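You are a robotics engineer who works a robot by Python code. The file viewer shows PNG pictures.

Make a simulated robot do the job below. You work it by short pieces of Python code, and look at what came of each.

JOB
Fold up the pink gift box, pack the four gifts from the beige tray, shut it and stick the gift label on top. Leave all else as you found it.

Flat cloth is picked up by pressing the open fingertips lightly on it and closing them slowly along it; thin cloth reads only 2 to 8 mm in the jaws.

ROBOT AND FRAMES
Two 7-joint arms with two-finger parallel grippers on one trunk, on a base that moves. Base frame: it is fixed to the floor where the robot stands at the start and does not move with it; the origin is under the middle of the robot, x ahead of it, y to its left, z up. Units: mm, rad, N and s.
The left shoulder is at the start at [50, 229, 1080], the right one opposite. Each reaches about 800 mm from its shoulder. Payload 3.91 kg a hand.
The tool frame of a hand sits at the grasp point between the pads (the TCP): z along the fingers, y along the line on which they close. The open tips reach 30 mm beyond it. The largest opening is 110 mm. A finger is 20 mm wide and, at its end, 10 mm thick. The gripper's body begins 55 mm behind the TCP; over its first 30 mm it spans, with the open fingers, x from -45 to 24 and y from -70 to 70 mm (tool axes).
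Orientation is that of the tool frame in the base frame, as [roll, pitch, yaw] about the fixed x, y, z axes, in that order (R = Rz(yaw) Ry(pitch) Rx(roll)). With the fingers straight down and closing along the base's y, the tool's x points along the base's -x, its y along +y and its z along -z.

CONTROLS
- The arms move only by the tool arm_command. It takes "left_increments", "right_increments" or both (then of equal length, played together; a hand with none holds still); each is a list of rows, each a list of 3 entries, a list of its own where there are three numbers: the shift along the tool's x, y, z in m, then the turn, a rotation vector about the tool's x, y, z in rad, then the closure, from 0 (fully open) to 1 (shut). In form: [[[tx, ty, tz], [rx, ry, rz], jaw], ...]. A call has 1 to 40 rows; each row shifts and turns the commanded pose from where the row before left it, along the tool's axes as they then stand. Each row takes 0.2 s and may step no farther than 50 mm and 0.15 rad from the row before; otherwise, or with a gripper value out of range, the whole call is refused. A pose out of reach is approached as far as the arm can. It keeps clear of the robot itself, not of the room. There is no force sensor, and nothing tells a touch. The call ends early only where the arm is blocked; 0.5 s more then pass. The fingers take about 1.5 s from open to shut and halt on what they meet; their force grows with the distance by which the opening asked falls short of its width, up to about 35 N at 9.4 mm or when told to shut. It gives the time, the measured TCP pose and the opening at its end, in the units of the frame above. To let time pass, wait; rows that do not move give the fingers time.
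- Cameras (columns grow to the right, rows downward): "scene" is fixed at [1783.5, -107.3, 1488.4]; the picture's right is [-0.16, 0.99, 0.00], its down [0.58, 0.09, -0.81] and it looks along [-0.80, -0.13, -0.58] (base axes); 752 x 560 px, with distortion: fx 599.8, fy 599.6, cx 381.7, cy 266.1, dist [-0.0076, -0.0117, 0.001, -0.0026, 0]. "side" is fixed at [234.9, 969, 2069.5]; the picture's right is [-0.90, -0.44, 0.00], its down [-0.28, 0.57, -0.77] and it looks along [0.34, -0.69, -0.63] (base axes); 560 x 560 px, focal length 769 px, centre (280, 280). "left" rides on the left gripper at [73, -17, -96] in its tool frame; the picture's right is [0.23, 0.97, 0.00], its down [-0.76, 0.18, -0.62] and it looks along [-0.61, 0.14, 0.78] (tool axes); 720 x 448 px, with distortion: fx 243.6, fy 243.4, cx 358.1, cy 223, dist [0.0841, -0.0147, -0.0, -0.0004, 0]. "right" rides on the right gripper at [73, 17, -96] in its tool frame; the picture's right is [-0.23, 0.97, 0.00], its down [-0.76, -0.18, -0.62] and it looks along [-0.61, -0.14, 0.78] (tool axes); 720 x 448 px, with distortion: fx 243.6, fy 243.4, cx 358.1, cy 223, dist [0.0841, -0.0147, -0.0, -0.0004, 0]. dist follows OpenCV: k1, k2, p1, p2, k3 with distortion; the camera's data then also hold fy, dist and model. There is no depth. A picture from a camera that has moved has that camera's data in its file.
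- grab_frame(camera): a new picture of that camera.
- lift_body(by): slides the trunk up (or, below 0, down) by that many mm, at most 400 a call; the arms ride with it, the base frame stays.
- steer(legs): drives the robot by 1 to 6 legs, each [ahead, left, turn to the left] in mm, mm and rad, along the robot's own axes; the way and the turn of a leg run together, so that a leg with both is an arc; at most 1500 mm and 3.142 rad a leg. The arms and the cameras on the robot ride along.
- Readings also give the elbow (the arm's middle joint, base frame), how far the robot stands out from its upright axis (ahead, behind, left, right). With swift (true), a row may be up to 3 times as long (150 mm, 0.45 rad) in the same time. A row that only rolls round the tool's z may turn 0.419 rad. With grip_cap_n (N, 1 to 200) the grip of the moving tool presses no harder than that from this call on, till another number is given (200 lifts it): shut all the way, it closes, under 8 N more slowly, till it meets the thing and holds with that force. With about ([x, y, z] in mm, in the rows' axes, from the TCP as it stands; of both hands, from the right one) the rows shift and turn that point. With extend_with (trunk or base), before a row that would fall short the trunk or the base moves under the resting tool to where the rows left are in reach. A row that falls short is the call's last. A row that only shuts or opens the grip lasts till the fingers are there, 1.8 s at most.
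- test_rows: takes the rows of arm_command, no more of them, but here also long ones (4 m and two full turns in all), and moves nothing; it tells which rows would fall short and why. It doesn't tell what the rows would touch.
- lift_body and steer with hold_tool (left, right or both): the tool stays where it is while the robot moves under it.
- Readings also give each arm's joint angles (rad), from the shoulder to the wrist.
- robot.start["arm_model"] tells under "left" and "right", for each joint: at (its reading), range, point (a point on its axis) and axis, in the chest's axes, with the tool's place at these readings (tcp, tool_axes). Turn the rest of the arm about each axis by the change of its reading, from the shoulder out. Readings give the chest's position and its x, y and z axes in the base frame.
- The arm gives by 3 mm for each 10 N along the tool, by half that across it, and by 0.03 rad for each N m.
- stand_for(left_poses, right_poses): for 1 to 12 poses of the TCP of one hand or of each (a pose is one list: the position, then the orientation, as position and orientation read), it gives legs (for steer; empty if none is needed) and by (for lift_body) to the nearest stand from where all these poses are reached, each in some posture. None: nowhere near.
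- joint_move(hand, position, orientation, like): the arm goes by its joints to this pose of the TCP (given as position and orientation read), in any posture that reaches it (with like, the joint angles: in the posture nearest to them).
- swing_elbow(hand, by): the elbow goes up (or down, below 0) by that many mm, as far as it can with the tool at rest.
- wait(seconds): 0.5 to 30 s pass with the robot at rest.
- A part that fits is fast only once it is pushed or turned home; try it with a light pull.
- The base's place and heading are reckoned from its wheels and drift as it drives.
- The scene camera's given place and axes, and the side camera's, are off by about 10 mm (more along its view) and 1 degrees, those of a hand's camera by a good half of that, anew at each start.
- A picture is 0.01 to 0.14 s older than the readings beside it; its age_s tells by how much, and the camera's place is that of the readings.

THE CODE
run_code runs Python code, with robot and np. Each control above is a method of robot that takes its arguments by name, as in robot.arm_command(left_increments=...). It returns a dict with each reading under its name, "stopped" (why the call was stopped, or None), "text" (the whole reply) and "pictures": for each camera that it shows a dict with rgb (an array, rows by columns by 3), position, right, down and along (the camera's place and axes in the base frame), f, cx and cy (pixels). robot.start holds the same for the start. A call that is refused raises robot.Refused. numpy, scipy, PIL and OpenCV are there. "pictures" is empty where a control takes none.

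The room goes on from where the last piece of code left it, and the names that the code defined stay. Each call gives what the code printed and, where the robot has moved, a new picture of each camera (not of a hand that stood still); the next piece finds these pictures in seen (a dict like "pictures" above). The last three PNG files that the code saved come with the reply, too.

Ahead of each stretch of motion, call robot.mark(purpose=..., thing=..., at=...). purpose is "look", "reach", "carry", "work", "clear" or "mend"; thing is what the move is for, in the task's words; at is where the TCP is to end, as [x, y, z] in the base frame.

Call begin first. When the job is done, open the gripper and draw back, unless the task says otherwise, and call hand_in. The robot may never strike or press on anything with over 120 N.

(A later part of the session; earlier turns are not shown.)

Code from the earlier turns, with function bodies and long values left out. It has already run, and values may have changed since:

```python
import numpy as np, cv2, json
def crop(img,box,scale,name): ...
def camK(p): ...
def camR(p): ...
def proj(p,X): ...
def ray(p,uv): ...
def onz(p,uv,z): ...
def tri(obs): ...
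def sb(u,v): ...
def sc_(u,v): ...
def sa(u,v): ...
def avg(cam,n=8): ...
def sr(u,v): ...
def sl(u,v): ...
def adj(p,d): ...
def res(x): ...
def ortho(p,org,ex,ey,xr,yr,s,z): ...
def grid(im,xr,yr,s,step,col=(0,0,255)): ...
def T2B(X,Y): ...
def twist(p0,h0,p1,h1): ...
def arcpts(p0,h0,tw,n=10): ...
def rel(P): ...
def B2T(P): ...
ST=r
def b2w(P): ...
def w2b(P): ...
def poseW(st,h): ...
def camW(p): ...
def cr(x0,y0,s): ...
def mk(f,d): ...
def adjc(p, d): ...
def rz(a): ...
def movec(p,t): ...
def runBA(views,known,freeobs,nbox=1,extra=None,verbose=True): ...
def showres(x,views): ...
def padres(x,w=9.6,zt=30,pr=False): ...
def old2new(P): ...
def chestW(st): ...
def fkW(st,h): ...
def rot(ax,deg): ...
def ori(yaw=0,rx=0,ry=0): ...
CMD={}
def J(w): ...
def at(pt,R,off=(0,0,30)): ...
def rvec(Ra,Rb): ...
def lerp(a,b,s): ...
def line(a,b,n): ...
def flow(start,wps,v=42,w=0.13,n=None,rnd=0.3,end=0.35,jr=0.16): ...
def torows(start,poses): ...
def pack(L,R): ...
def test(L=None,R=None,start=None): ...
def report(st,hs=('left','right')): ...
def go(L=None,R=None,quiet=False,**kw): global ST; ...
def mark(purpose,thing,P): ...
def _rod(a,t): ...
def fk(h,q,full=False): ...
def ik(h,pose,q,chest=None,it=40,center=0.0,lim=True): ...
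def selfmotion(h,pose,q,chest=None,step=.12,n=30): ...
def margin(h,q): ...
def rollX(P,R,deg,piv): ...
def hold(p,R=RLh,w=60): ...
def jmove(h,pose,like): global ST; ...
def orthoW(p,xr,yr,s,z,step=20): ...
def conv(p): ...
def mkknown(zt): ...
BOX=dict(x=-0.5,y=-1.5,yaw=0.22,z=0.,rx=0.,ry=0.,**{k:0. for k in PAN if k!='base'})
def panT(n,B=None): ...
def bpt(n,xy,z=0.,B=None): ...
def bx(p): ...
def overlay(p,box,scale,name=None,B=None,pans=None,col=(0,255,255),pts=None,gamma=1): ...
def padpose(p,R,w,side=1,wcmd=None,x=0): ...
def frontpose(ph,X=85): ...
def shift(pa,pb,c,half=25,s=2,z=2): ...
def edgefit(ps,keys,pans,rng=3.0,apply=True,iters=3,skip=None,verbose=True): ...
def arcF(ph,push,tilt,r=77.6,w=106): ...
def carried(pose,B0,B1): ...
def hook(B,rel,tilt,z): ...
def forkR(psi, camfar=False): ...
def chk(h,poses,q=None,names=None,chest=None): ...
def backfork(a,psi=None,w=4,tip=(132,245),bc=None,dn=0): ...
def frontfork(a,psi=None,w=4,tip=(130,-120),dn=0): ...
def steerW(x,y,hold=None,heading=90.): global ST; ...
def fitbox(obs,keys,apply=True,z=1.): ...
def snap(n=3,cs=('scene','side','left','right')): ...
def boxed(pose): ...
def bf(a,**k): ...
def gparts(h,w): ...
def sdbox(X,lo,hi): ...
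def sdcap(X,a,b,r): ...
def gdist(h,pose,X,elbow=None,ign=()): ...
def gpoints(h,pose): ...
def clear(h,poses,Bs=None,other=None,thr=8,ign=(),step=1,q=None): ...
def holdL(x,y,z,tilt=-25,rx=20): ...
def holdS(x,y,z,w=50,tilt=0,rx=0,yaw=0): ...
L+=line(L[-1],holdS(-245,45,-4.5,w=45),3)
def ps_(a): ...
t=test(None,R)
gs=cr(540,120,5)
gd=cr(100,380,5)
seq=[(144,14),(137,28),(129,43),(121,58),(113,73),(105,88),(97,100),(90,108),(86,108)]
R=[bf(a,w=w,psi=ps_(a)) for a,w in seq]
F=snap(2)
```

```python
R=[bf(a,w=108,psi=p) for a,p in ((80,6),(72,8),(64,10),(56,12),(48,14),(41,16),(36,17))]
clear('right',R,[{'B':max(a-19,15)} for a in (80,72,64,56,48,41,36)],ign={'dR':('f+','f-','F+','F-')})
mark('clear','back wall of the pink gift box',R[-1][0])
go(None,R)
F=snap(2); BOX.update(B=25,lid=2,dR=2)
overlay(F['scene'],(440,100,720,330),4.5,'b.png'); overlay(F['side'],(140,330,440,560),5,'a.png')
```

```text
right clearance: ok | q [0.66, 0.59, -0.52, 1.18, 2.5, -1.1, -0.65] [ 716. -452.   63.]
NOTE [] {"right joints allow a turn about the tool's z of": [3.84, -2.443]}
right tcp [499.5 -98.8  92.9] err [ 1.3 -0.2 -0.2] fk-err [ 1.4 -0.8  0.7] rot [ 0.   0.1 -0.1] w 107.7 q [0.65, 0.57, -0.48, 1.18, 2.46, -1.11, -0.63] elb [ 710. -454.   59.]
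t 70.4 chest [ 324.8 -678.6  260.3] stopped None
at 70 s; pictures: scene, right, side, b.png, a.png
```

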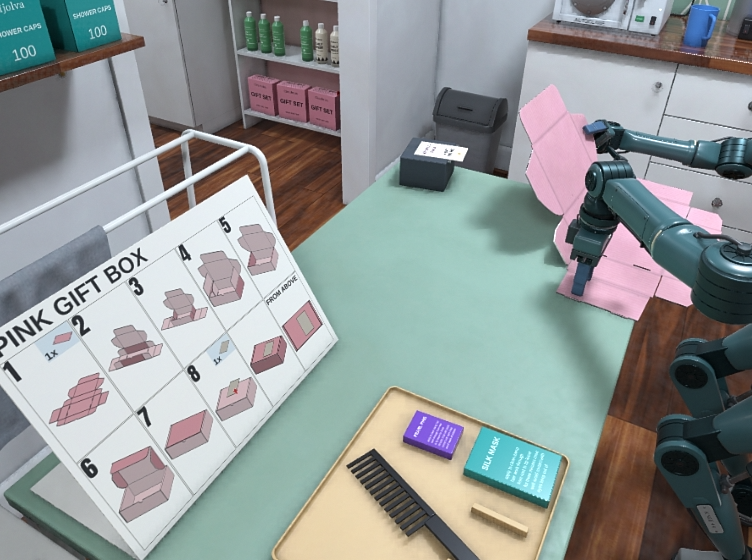

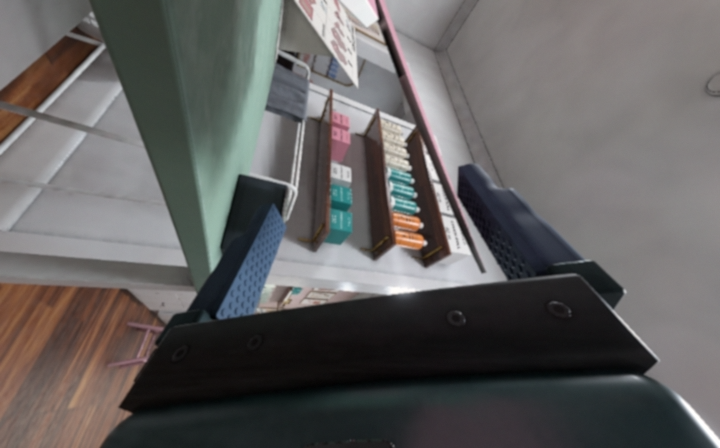

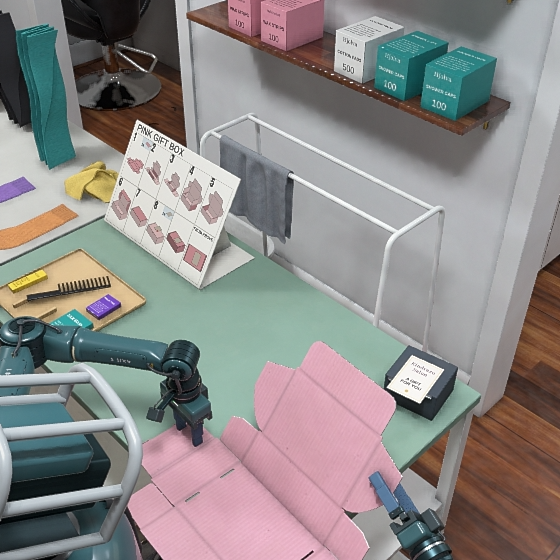

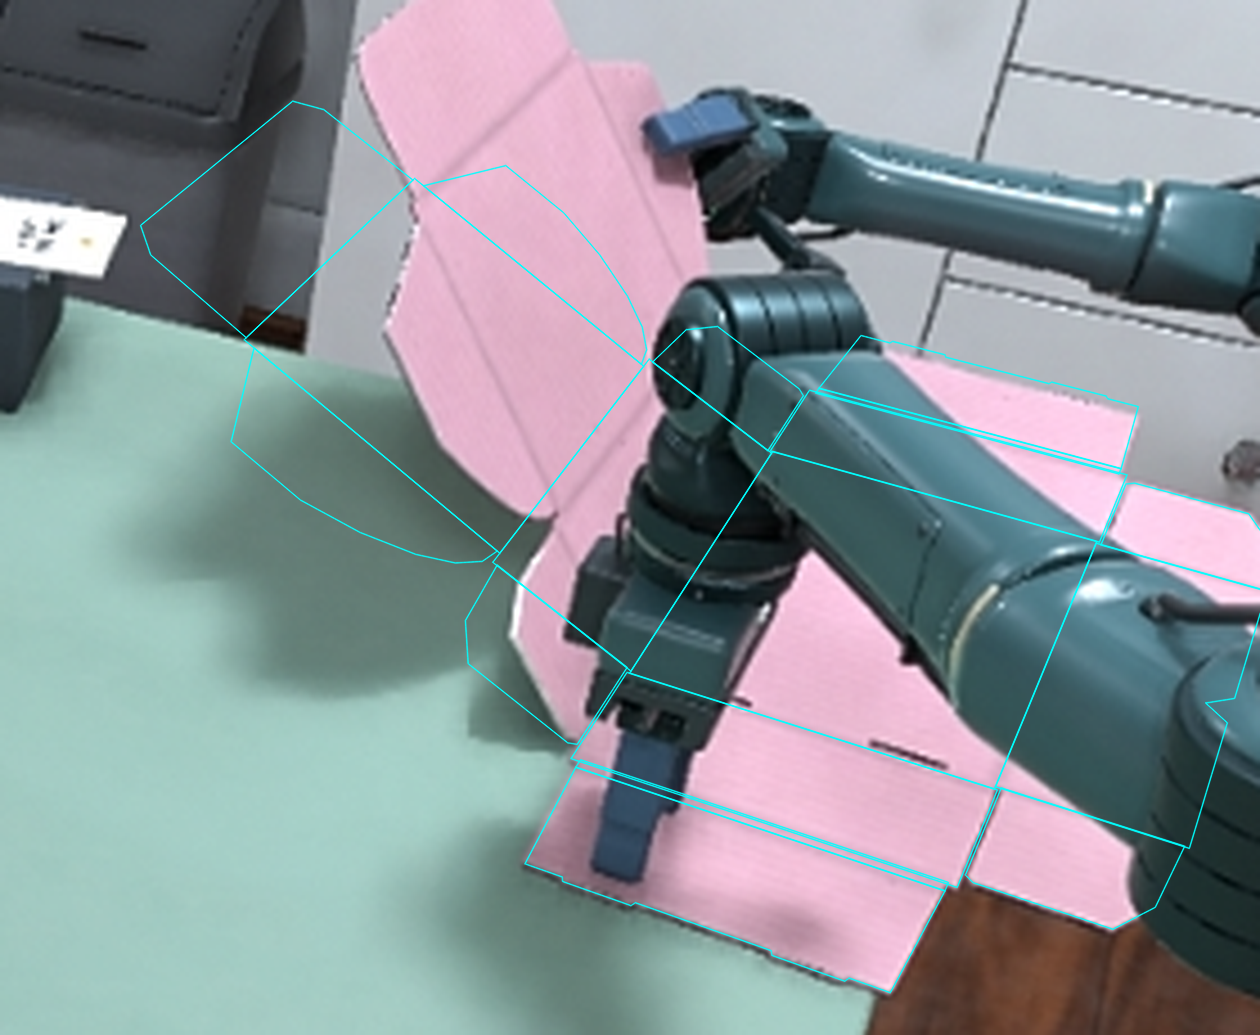

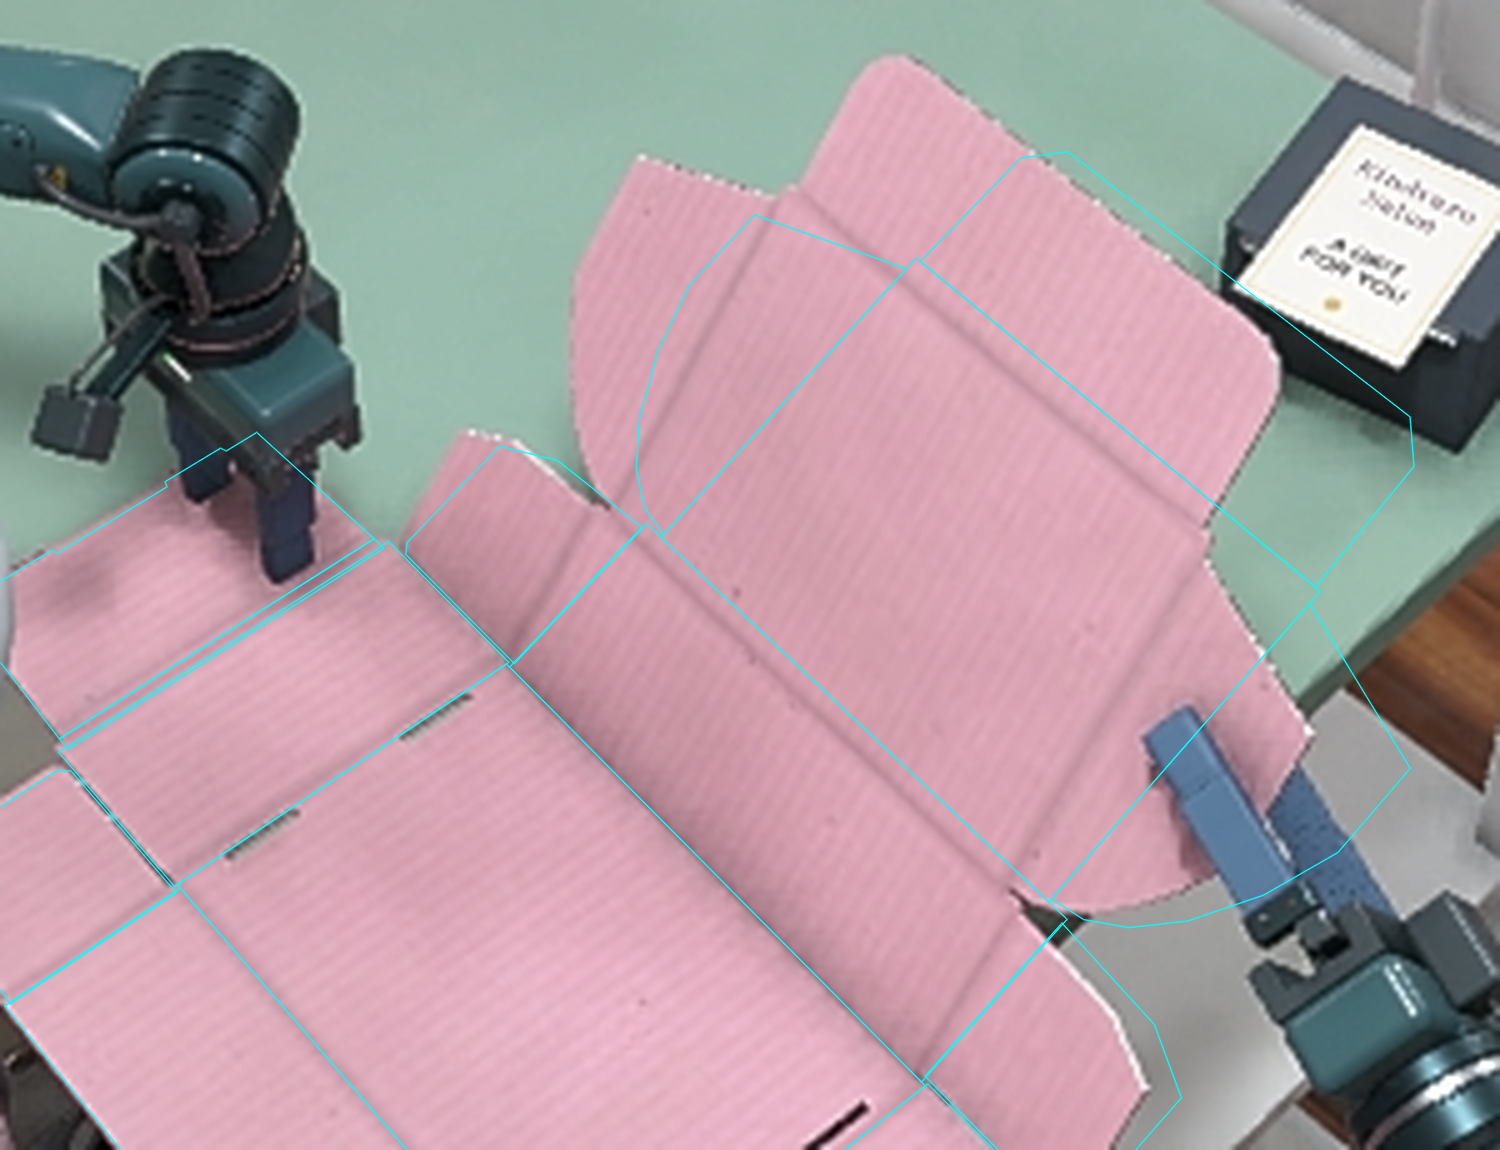

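```python
gs=cr(440,100,4.5); gd=cr(140,330,5)
fitbox([(F['side'],'base',(-116.6,41.8),gd(437,717)),(F['side'],'base',(-116.6,-41.8),gd(264,835)),(F['side'],'base',(116.6,41.8),gd(835,1130)),(F['scene'],'base',(-116.6,-41.8),gs(908,754)),(F['scene'],'iL',(-283.9,72.6),gs(524,862)),(F['scene'],'iL',(-283.9,-72.6),gs(891,992)),(F['scene'],'iR',(283.9,-72.6),gs(1137,413))],['x','y','yaw'])
fitbox([(F['side'],'eBL',(-194.5,138.9),gd(468,433)),(F['side'],'eBR',(194.5,138.9),gd(1146,1088)),(F['side'],'dL',(-180.5,279.9),gd(641,157)),(F['side'],'dR',(180.5,279.9),gd(1312,733)),(F['side'],'lid',(110.5,309),gd(1208,535)),(F['scene'],'dL',(-180.5,279.9),gs(386,330)),(F['scene'],'eBL',(-194.5,138.9),gs(514,634)),(F['scene'],'B',(-115,157),gs(555,515)),(F['scene'],'lid',(110.5,309),gs(572,52))],['B','lid','dR'],z=0)
def ps_(a): return float(np.interp(a,[40,80,110,140],[16,5,-12,-35]))
def tp_(a): return (float(np.interp(a,[60,140],[132,141])),float(np.interp(a,[60,140],[245,255])))
aa=[100,110,120,130,140,150,158,166]
R=[bf(a,psi=ps_(a),tip=tp_(a)) for a in aa]
clear('right',R,[{'B':a,'lid':0,'dR':0} for a in aa],ign={'dR':('f+','f-','F+','F-')},thr=12)
clear('left',[CMD['left']]*len(aa),[{'B':a,'lid':0,'dR':0} for a in aa],ign={'iL':('f+','f-','F+','F-'),'sL':('f+','f-','F+','F-')})
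t=test(None,[bf(a,psi=ps_(a),tip=tp_(a)) for a in range(42,167,6)])
for a in aa: print(a,bpt('tuck',(0,382),B=dict(BOX,B=a,lid=0))-chestW(ST)[0]*[1,1,0])
overlay(F['scene'],(600,0,752,560),2,'a.png',pans=[])
```

```text
{'x': 324.4, 'y': -295.4, 'yaw': -3.2} res [0.0, 0.2, -0.2, -0.0, 0.1, 0.1, -0.2, 0.0, -0.0, 0.4, -0.2, 0.2, 0.2, -1.6]
{'B': 51.9, 'lid': 2.3, 'dR': 2.1} res [-1.4, -0.7, 0.4, 0.0, -0.3, -0.2, 0.0, 0.2, -0.0, 0.9, -0.5, 0.1, 0.1, 0.3, 0.0, 0.9, 0.4, 0.6]
right clearance: ok | q [-0.88, 0.61, 0.2, 2.51, 1.81, -0.56, -2.68] [ 735. -810.   85.]
left clearance: 0: table:-3; 1: table:-3; 2: table:-3; 3: table:-3; 4: table:-3; 5: table:-3; 6: table:-3; 7: table:-3 | q [1.43, 0.95, -1.53, 1.88, -1.67, 1.52, -2.25] [-145. -434.  233.]
TEST 21 rows: right hand would fall short: row 17, 18, 19, 20, 21 (row 17: joint 4 at its end (1 is at the shoulder); short by 17.0 mm and 0.105 rad; the last pose is in reach with the trunk moved by 50.0 mm; with extend_with the robot looks for a place from which the rows are in reach)
100 [  1.  409.6 299.1]
110 [ -1.8 358.6 285.4]
120 [ -4.5 310.8 263.1]
130 [ -6.9 267.6 232.8]
140 [ -9.  230.3 195.5]
150 [-10.7 200.1 152.2]
158 [-11.7 181.6 114.2]
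166 [-12.5 168.6  74. ]
at 70 s; pictures: scene, side, a.png
```

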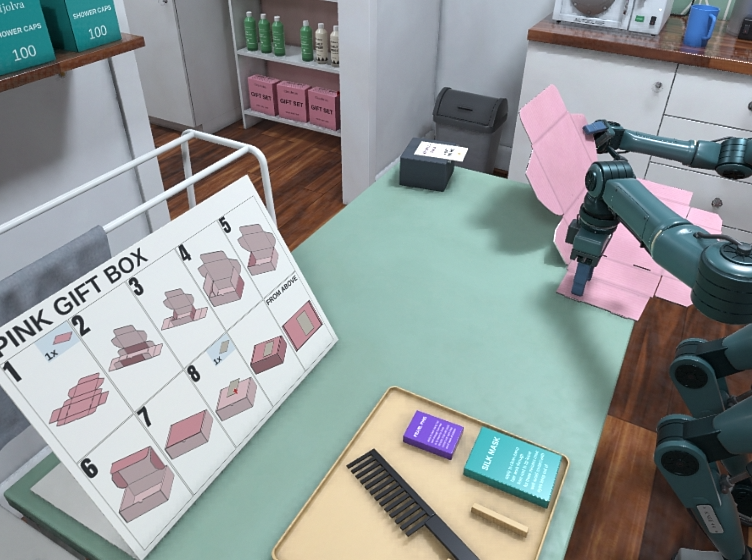

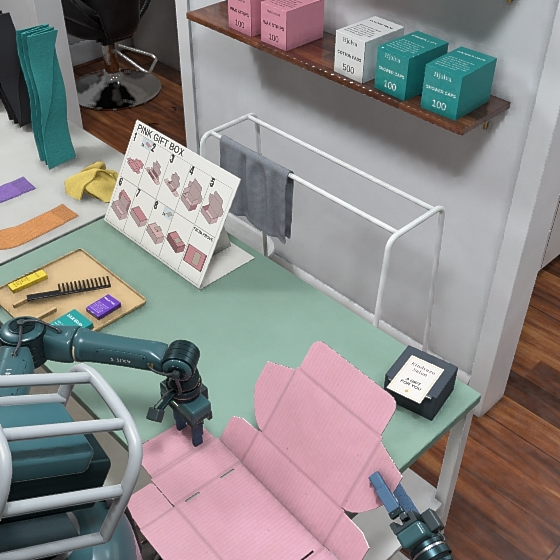

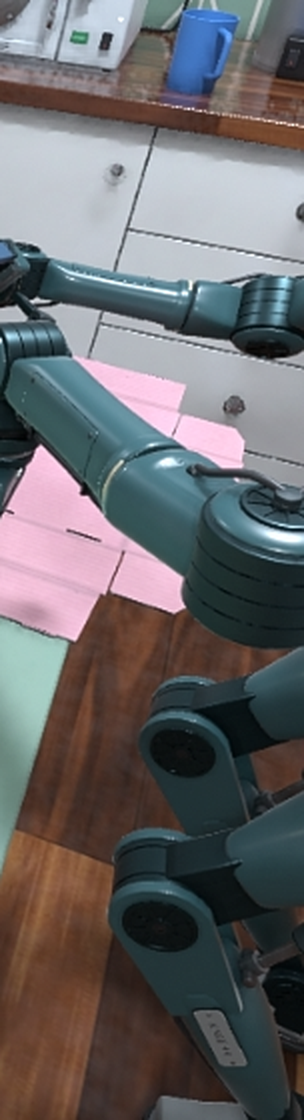

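```python
def ps_(a): return float(np.interp(a,[40,80,110,135],[16,5,-8,-17]))
def tp_(a): return (float(np.interp(a,[60,130],[132,139])),float(np.interp(a,[60,130],[245,262])))
seq=[(43,95),(51,80),(59,65),(67,50),(75,35),(83,20),(91,8),(99,4),(107,4),(115,4),(123,4),(130,3),(136,0),(142,0),(148,0),(154,0),(159,0),(162,0),(163,0)]
R=[bf(a,w=w,psi=ps_(a),tip=tp_(a)) for a,w in seq]
clear('right',R[8:],[{'B':a,'lid':0,'dR':0} for a,w in seq[8:]],ign={'dR':('f+','f-','F+','F-')},thr=10)
t=test(None,R)
if 'every row' in t['text']:
    mark('work','back wall of the pink gift box',R[-1][0])
    go(None,R+[R[-1]]*14)
    F=snap(2); BOX.update(B=160,lid=3,dR=0)
    overlay(F['scene'],(540,140,752,340),5,'b.png'); overlay(F['side'],(100,380,380,560),5,'a.png');overlay(F['left'],(0,0,720,330),2,'c.png')
```

```text
right clearance: 8: iR/cam:8; 9: iR/cam:1; 10: iR/cam:-1 | q [-0.62, 0.53, 0.27, 2.37, 1.96, -1.05, -2.59] [ 716. -766.   34.]
TEST 19 rows: every row is in reach
Traceback (most recent call last):
  File "code55", line 10, in <module>
    go(None,R+[R[-1]]*14)
    ~~^^^^^^^^^^^^^^^^^^^
  File "code15", line 76, in go
    st=robot.arm_command(**{h+'_increments':torows(CMD[h],p) for h,p in part.items()},**kw); ST=st
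Refused: row 7 steps farther than a row can; nothing moved
at 70 s; pictures: scene, side
```

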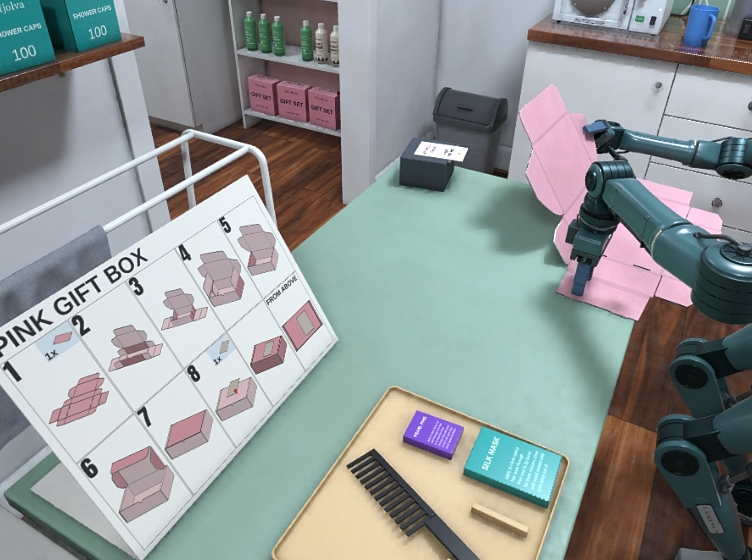

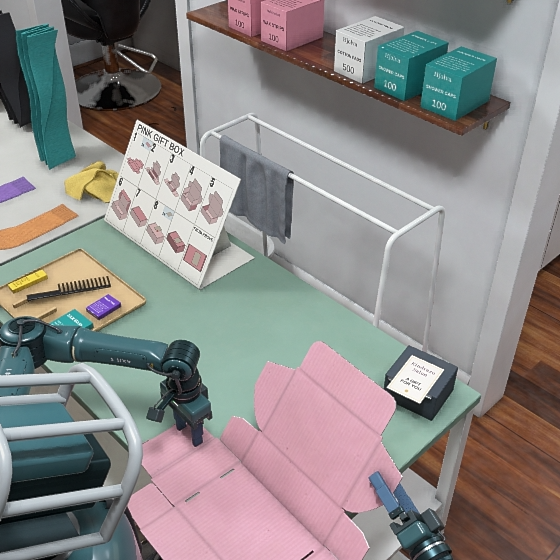

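```python
def pack(L,R):
    n=max(len(L or []),len(R or [])); o={}
    for h,p in(('left',L),('right',R)):
        if p: o[h]=list(p)+[p[-1]]*(n-len(p))
    out={h:[] for h in o}; prev={h:CMD[h] for h in o}
    for i in range(n):
        k=max(int(np.ceil(max(np.linalg.norm(o[h][i][0]-prev[h][0])/49.5,np.linalg.norm(rvec(prev[h][1],o[h][i][1]))/.1485,1e-6))) for h in o)
        for h in o: out[h]+=line(prev[h],o[h][i],k); prev[h]=o[h][i]
    return out,len(next(iter(out.values())))
seq=[(43,95),(50.5,80),(58,65),(65.5,50),(73,35),(80.5,20),(88,8),(95.5,4),(103,4),(110.5,4),(118,4),(125.5,4),(132,2),(138,0),(144,0),(150,0),(155,0),(159,0),(161.5,0),(162,0)]
R=[bf(a,w=w,psi=ps_(a),tip=tp_(a)) for a,w in seq]
mark('work','back wall of the pink gift box',R[-1][0])
go(None,R+[R[-1]]*14)
F=snap(2); BOX.update(B=160,lid=3,dR=0)
overlay(F['scene'],(540,140,752,340),5,'b.png'); overlay(F['side'],(100,380,380,560),5,'a.png');overlay(F['left'],(0,0,720,330),2,'c.png')
```

```text
NOTE [] {"right joints allow a turn about the tool's z of": [6.283, -0.524]}
right tcp [ 483.1 -410.4   64.7] err [-3.  -2.4  4.7] fk-err [-2.7 -1.4  4.6] rot [ 2.   0.7 -0.2] w 3.8 q [-0.6, 0.47, 0.29, 2.38, 1.93, -1.1, -2.57] elb [ 699. -763.   24.]
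t 77.2 chest [ 324.5 -678.9  260.9] stopped None
at 77 s; pictures: scene, right, side, b.png, a.png, c.png
```

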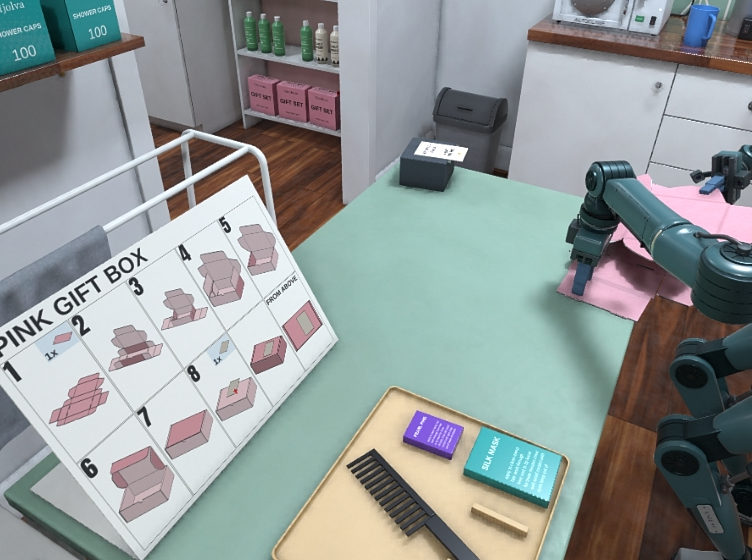

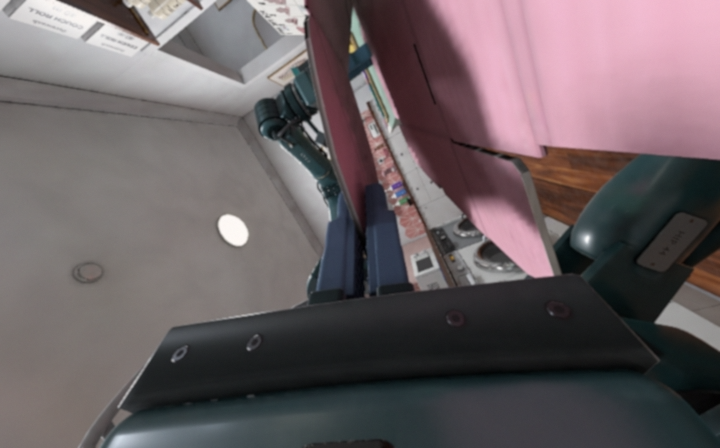

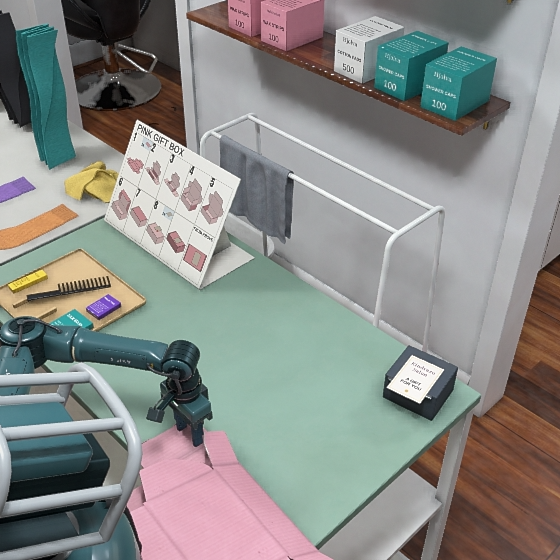

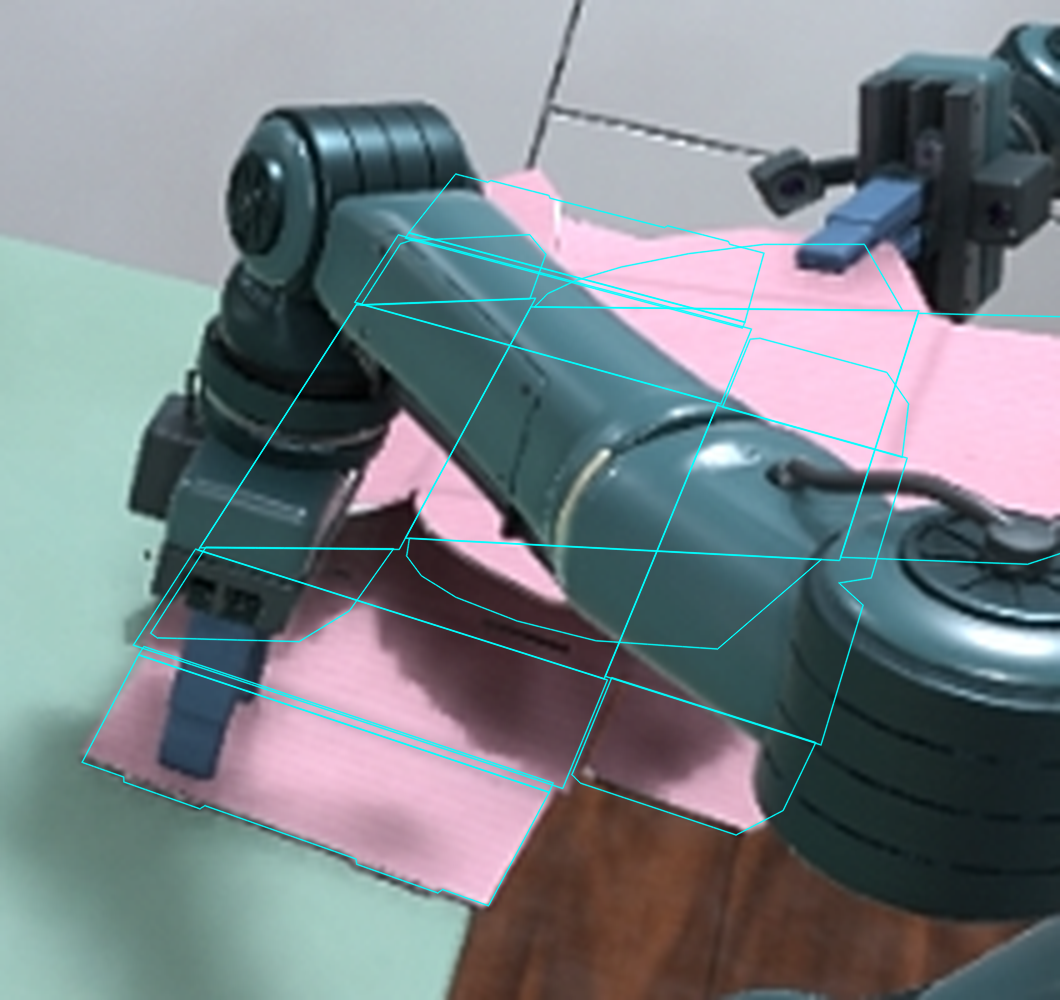

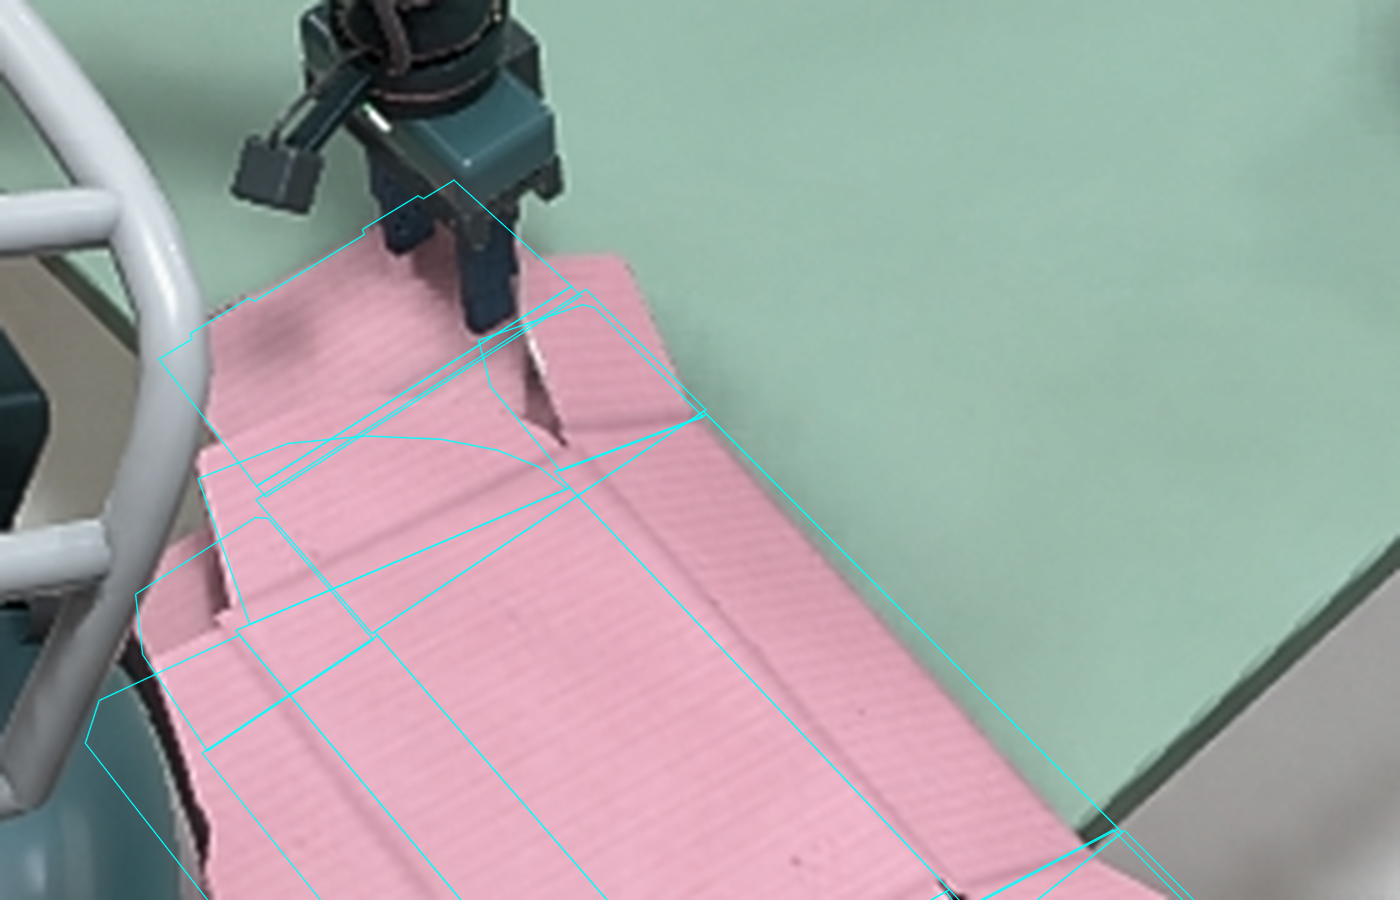

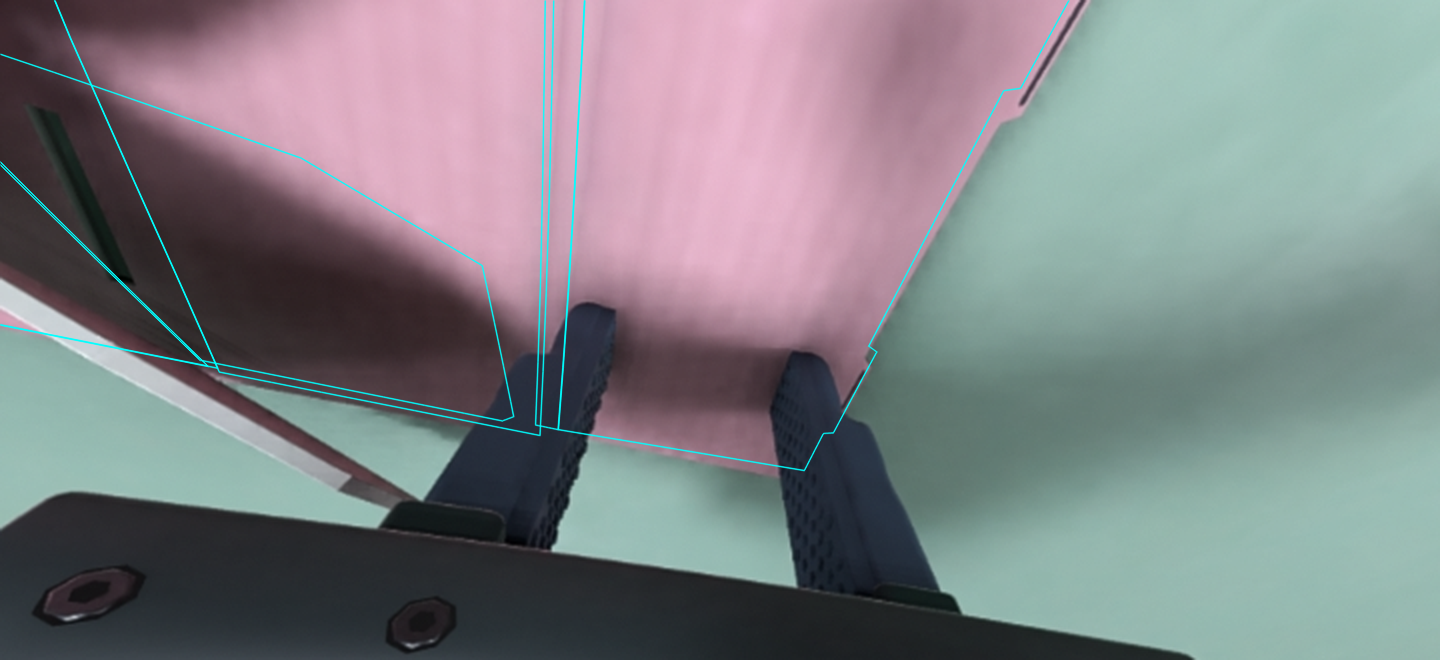

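```python
gs=cr(540,140,5); gd=cr(100,380,5)
Bk=dict(BOX)
fitbox([(F['side'],'dL',(-180.5,279.9),gd(199,452)),(F['side'],'B',(-113,157),gd(565,444)),(F['side'],'B',(113,157),gd(945,882)),(F['side'],'lid',(-110.5,309),gd(216,620)),(F['scene'],'dR',(180.5,279.9),gs(890,245)),(F['scene'],'B',(-113,157),gs(412,495)),(F['scene'],'lid',(110.5,309),gs(950,322)),(F['side'],'base',(-122,79),gd(688,410)),(F['side'],'base',(122,79),gd(1092,850)),(F['scene'],'base',(-116.6,-41.8),gs(528,635)),(F['scene'],'iL',(-283.9,-72.6),gs(491,905)),(F['scene'],'iL',(-283.9,72.6),gs(82,760)),(F['side'],'eBL',(-191,81.3),gd(622,256))],['B','lid','yaw','y','x','z','rx','ry','eBL'],z=0)
BOX.update(Bk)
seq=[(160,4),(155,12),(148,26),(141,41),(134,56),(127,71),(120,86),(113,100),(106,108),(99,108),(92,108),(86,108),(82,108)]
R=[bf(a,w=w,psi=ps_(a),tip=tp_(a)) for a,w in seq]
mark('clear','back wall of the pink gift box',R[-1][0])
go(None,R)
F=snap(2); BOX.update(B=65,lid=3,dR=0)
overlay(F['scene'],(500,70,720,330),4.5,'b.png'); overlay(F['side'],(140,330,420,560),5,'a.png')
```

```text
{'B': 146.6, 'lid': 23.9, 'yaw': -5.1, 'y': -305.5, 'x': 321.2, 'z': 3.8, 'rx': -0.5, 'ry': 0.2, 'eBL': -23.0} res [-1.9, 1.0, -0.2, -0.0, -1.3, -2.7, 0.5, -0.6, 0.7, 0.2, -0.4, 0.4, -1.4, -0.4, 0.5, 0.7, 0.1, 0.1, -0.5, 1.0, 0.1, -0.7, 0.9, -1.3, 0.3, 0.4]
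NOTE [] {"right joints allow a turn about the tool's z of": [4.363, -2.094]}
right tcp [ 494.7 -203.4  169.2] err [ 0.7 -1.2  1. ] fk-err [ 1.3 -1.4  0.9] rot [-0.   0.1  0.3] w 108.4 q [0.53, 0.74, -0.32, 1.64, 2.37, -1.2, -1.09] elb [ 757. -493.   67.]
t 80.2 chest [ 324.7 -678.2  259. ] stopped None
at 80 s; pictures: scene, right, side, b.png, a.png
```

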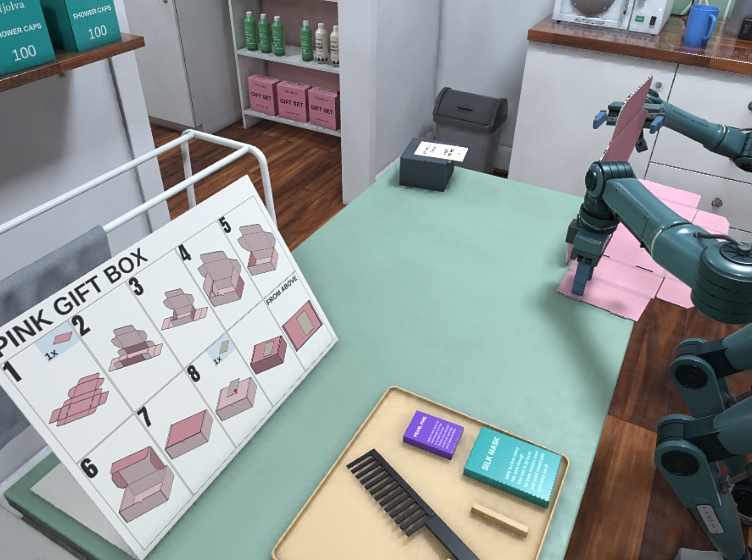

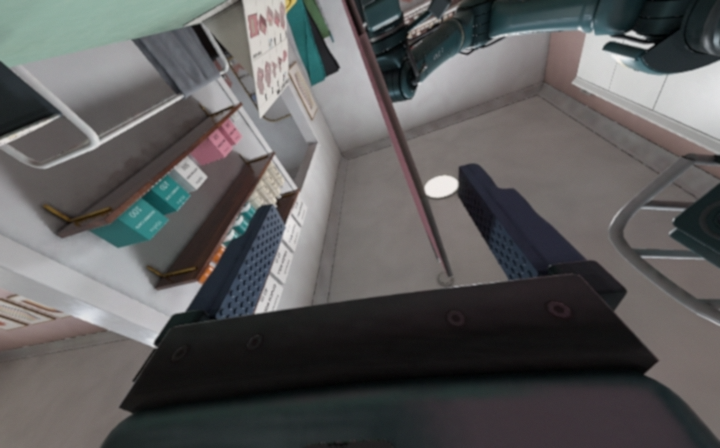

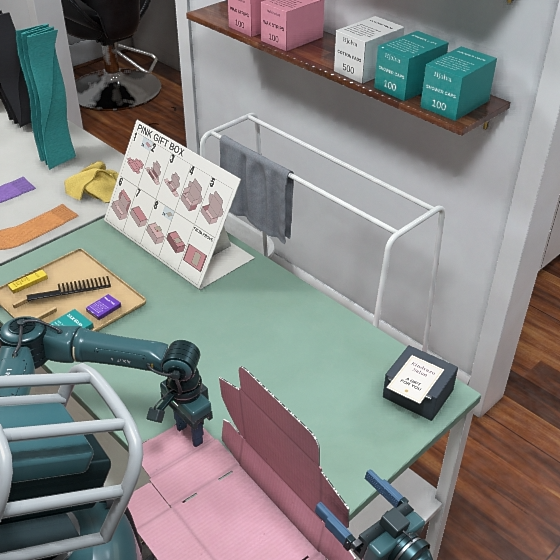

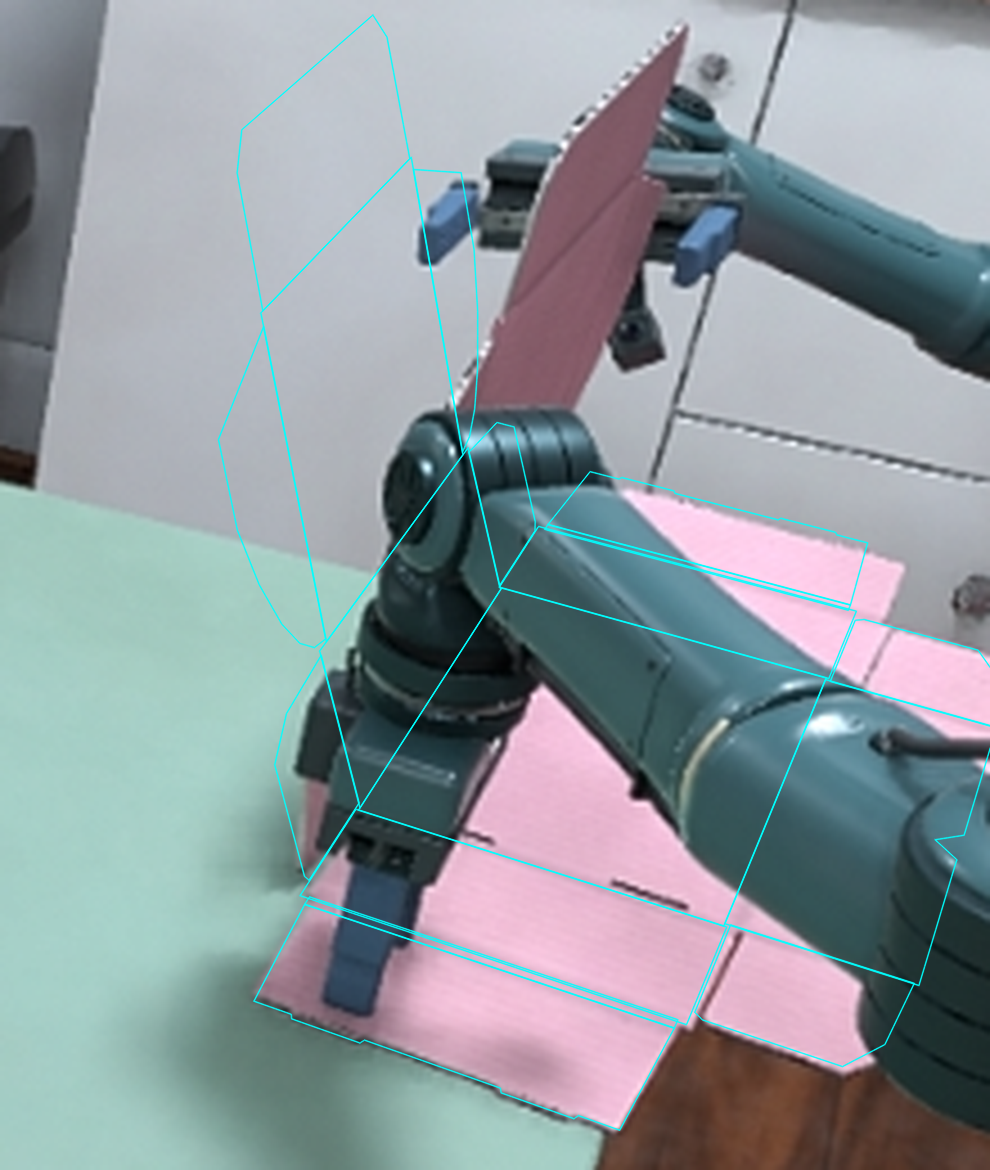

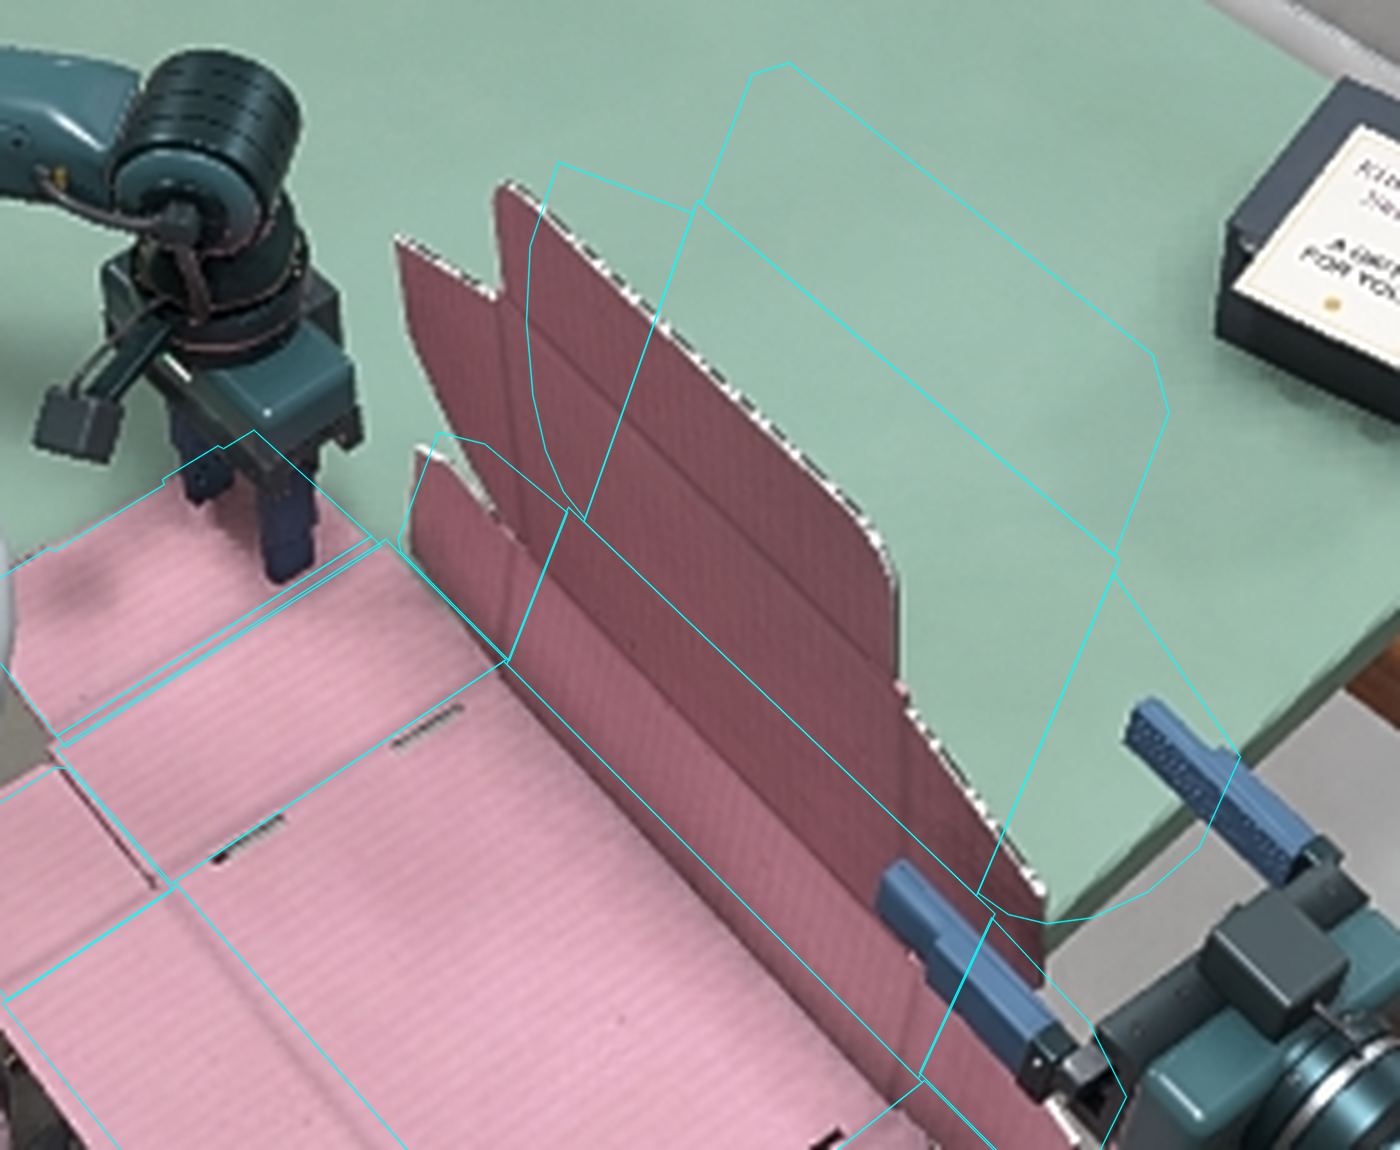

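```python
gs=cr(500,70,4.5); gd=cr(140,330,5)
fitbox([(F['side'],'base',(-116.6,41.8),gd(427,727)),(F['side'],'base',(-116.6,-41.8),gd(249,840)),(F['scene'],'base',(-116.6,-41.8),gs(650,895)),(F['scene'],'iL',(-283.9,72.6),gs(253,998)),(F['scene'],'iL',(-283.9,-72.6),gs(619,1129)),(F['scene'],'iR',(283.9,-72.6),gs(906,566)),(F['side'],'base',(-121,-80),gd(157,888))],['x','y','yaw'])
fitbox([(F['side'],'eBL',(-194.5,138.9),gd(417,447)),(F['side'],'B',(-115,157),gd(518,540)),(F['side'],'B',(115,157),gd(913,958)),(F['side'],'dL',(-180.5,279.9),gd(398,237)),(F['side'],'dR',(180.5,279.9),gd(1045,893)),(F['side'],'lid',(110.5,309),gd(903,688)),(F['scene'],'dR',(180.5,279.9),gs(666,183)),(F['scene'],'tuck',(97,382),gs(685,22))],['B','lid','dR','eBL'],z=0)
overlay(F['side'],(140,330,420,560),4,'a.png')
```

```text
{'x': 323.5, 'y': -305.2, 'yaw': -5.2} res [0.1, 0.1, -0.2, 0.0, -0.0, 0.1, 0.5, -0.5, -0.3, 0.5, 0.1, -2.8, -0.1, -0.5]
{'B': 83.1, 'lid': 9.9, 'dR': 2.1, 'eBL': -6.2} res [-0.0, -0.1, 0.7, 1.3, 0.1, -0.0, -0.4, -0.5, -0.3, -0.0, 0.5, 0.7, -0.2, -0.2, 0.2, -1.3]
at 80 s; pictures: a.png
```

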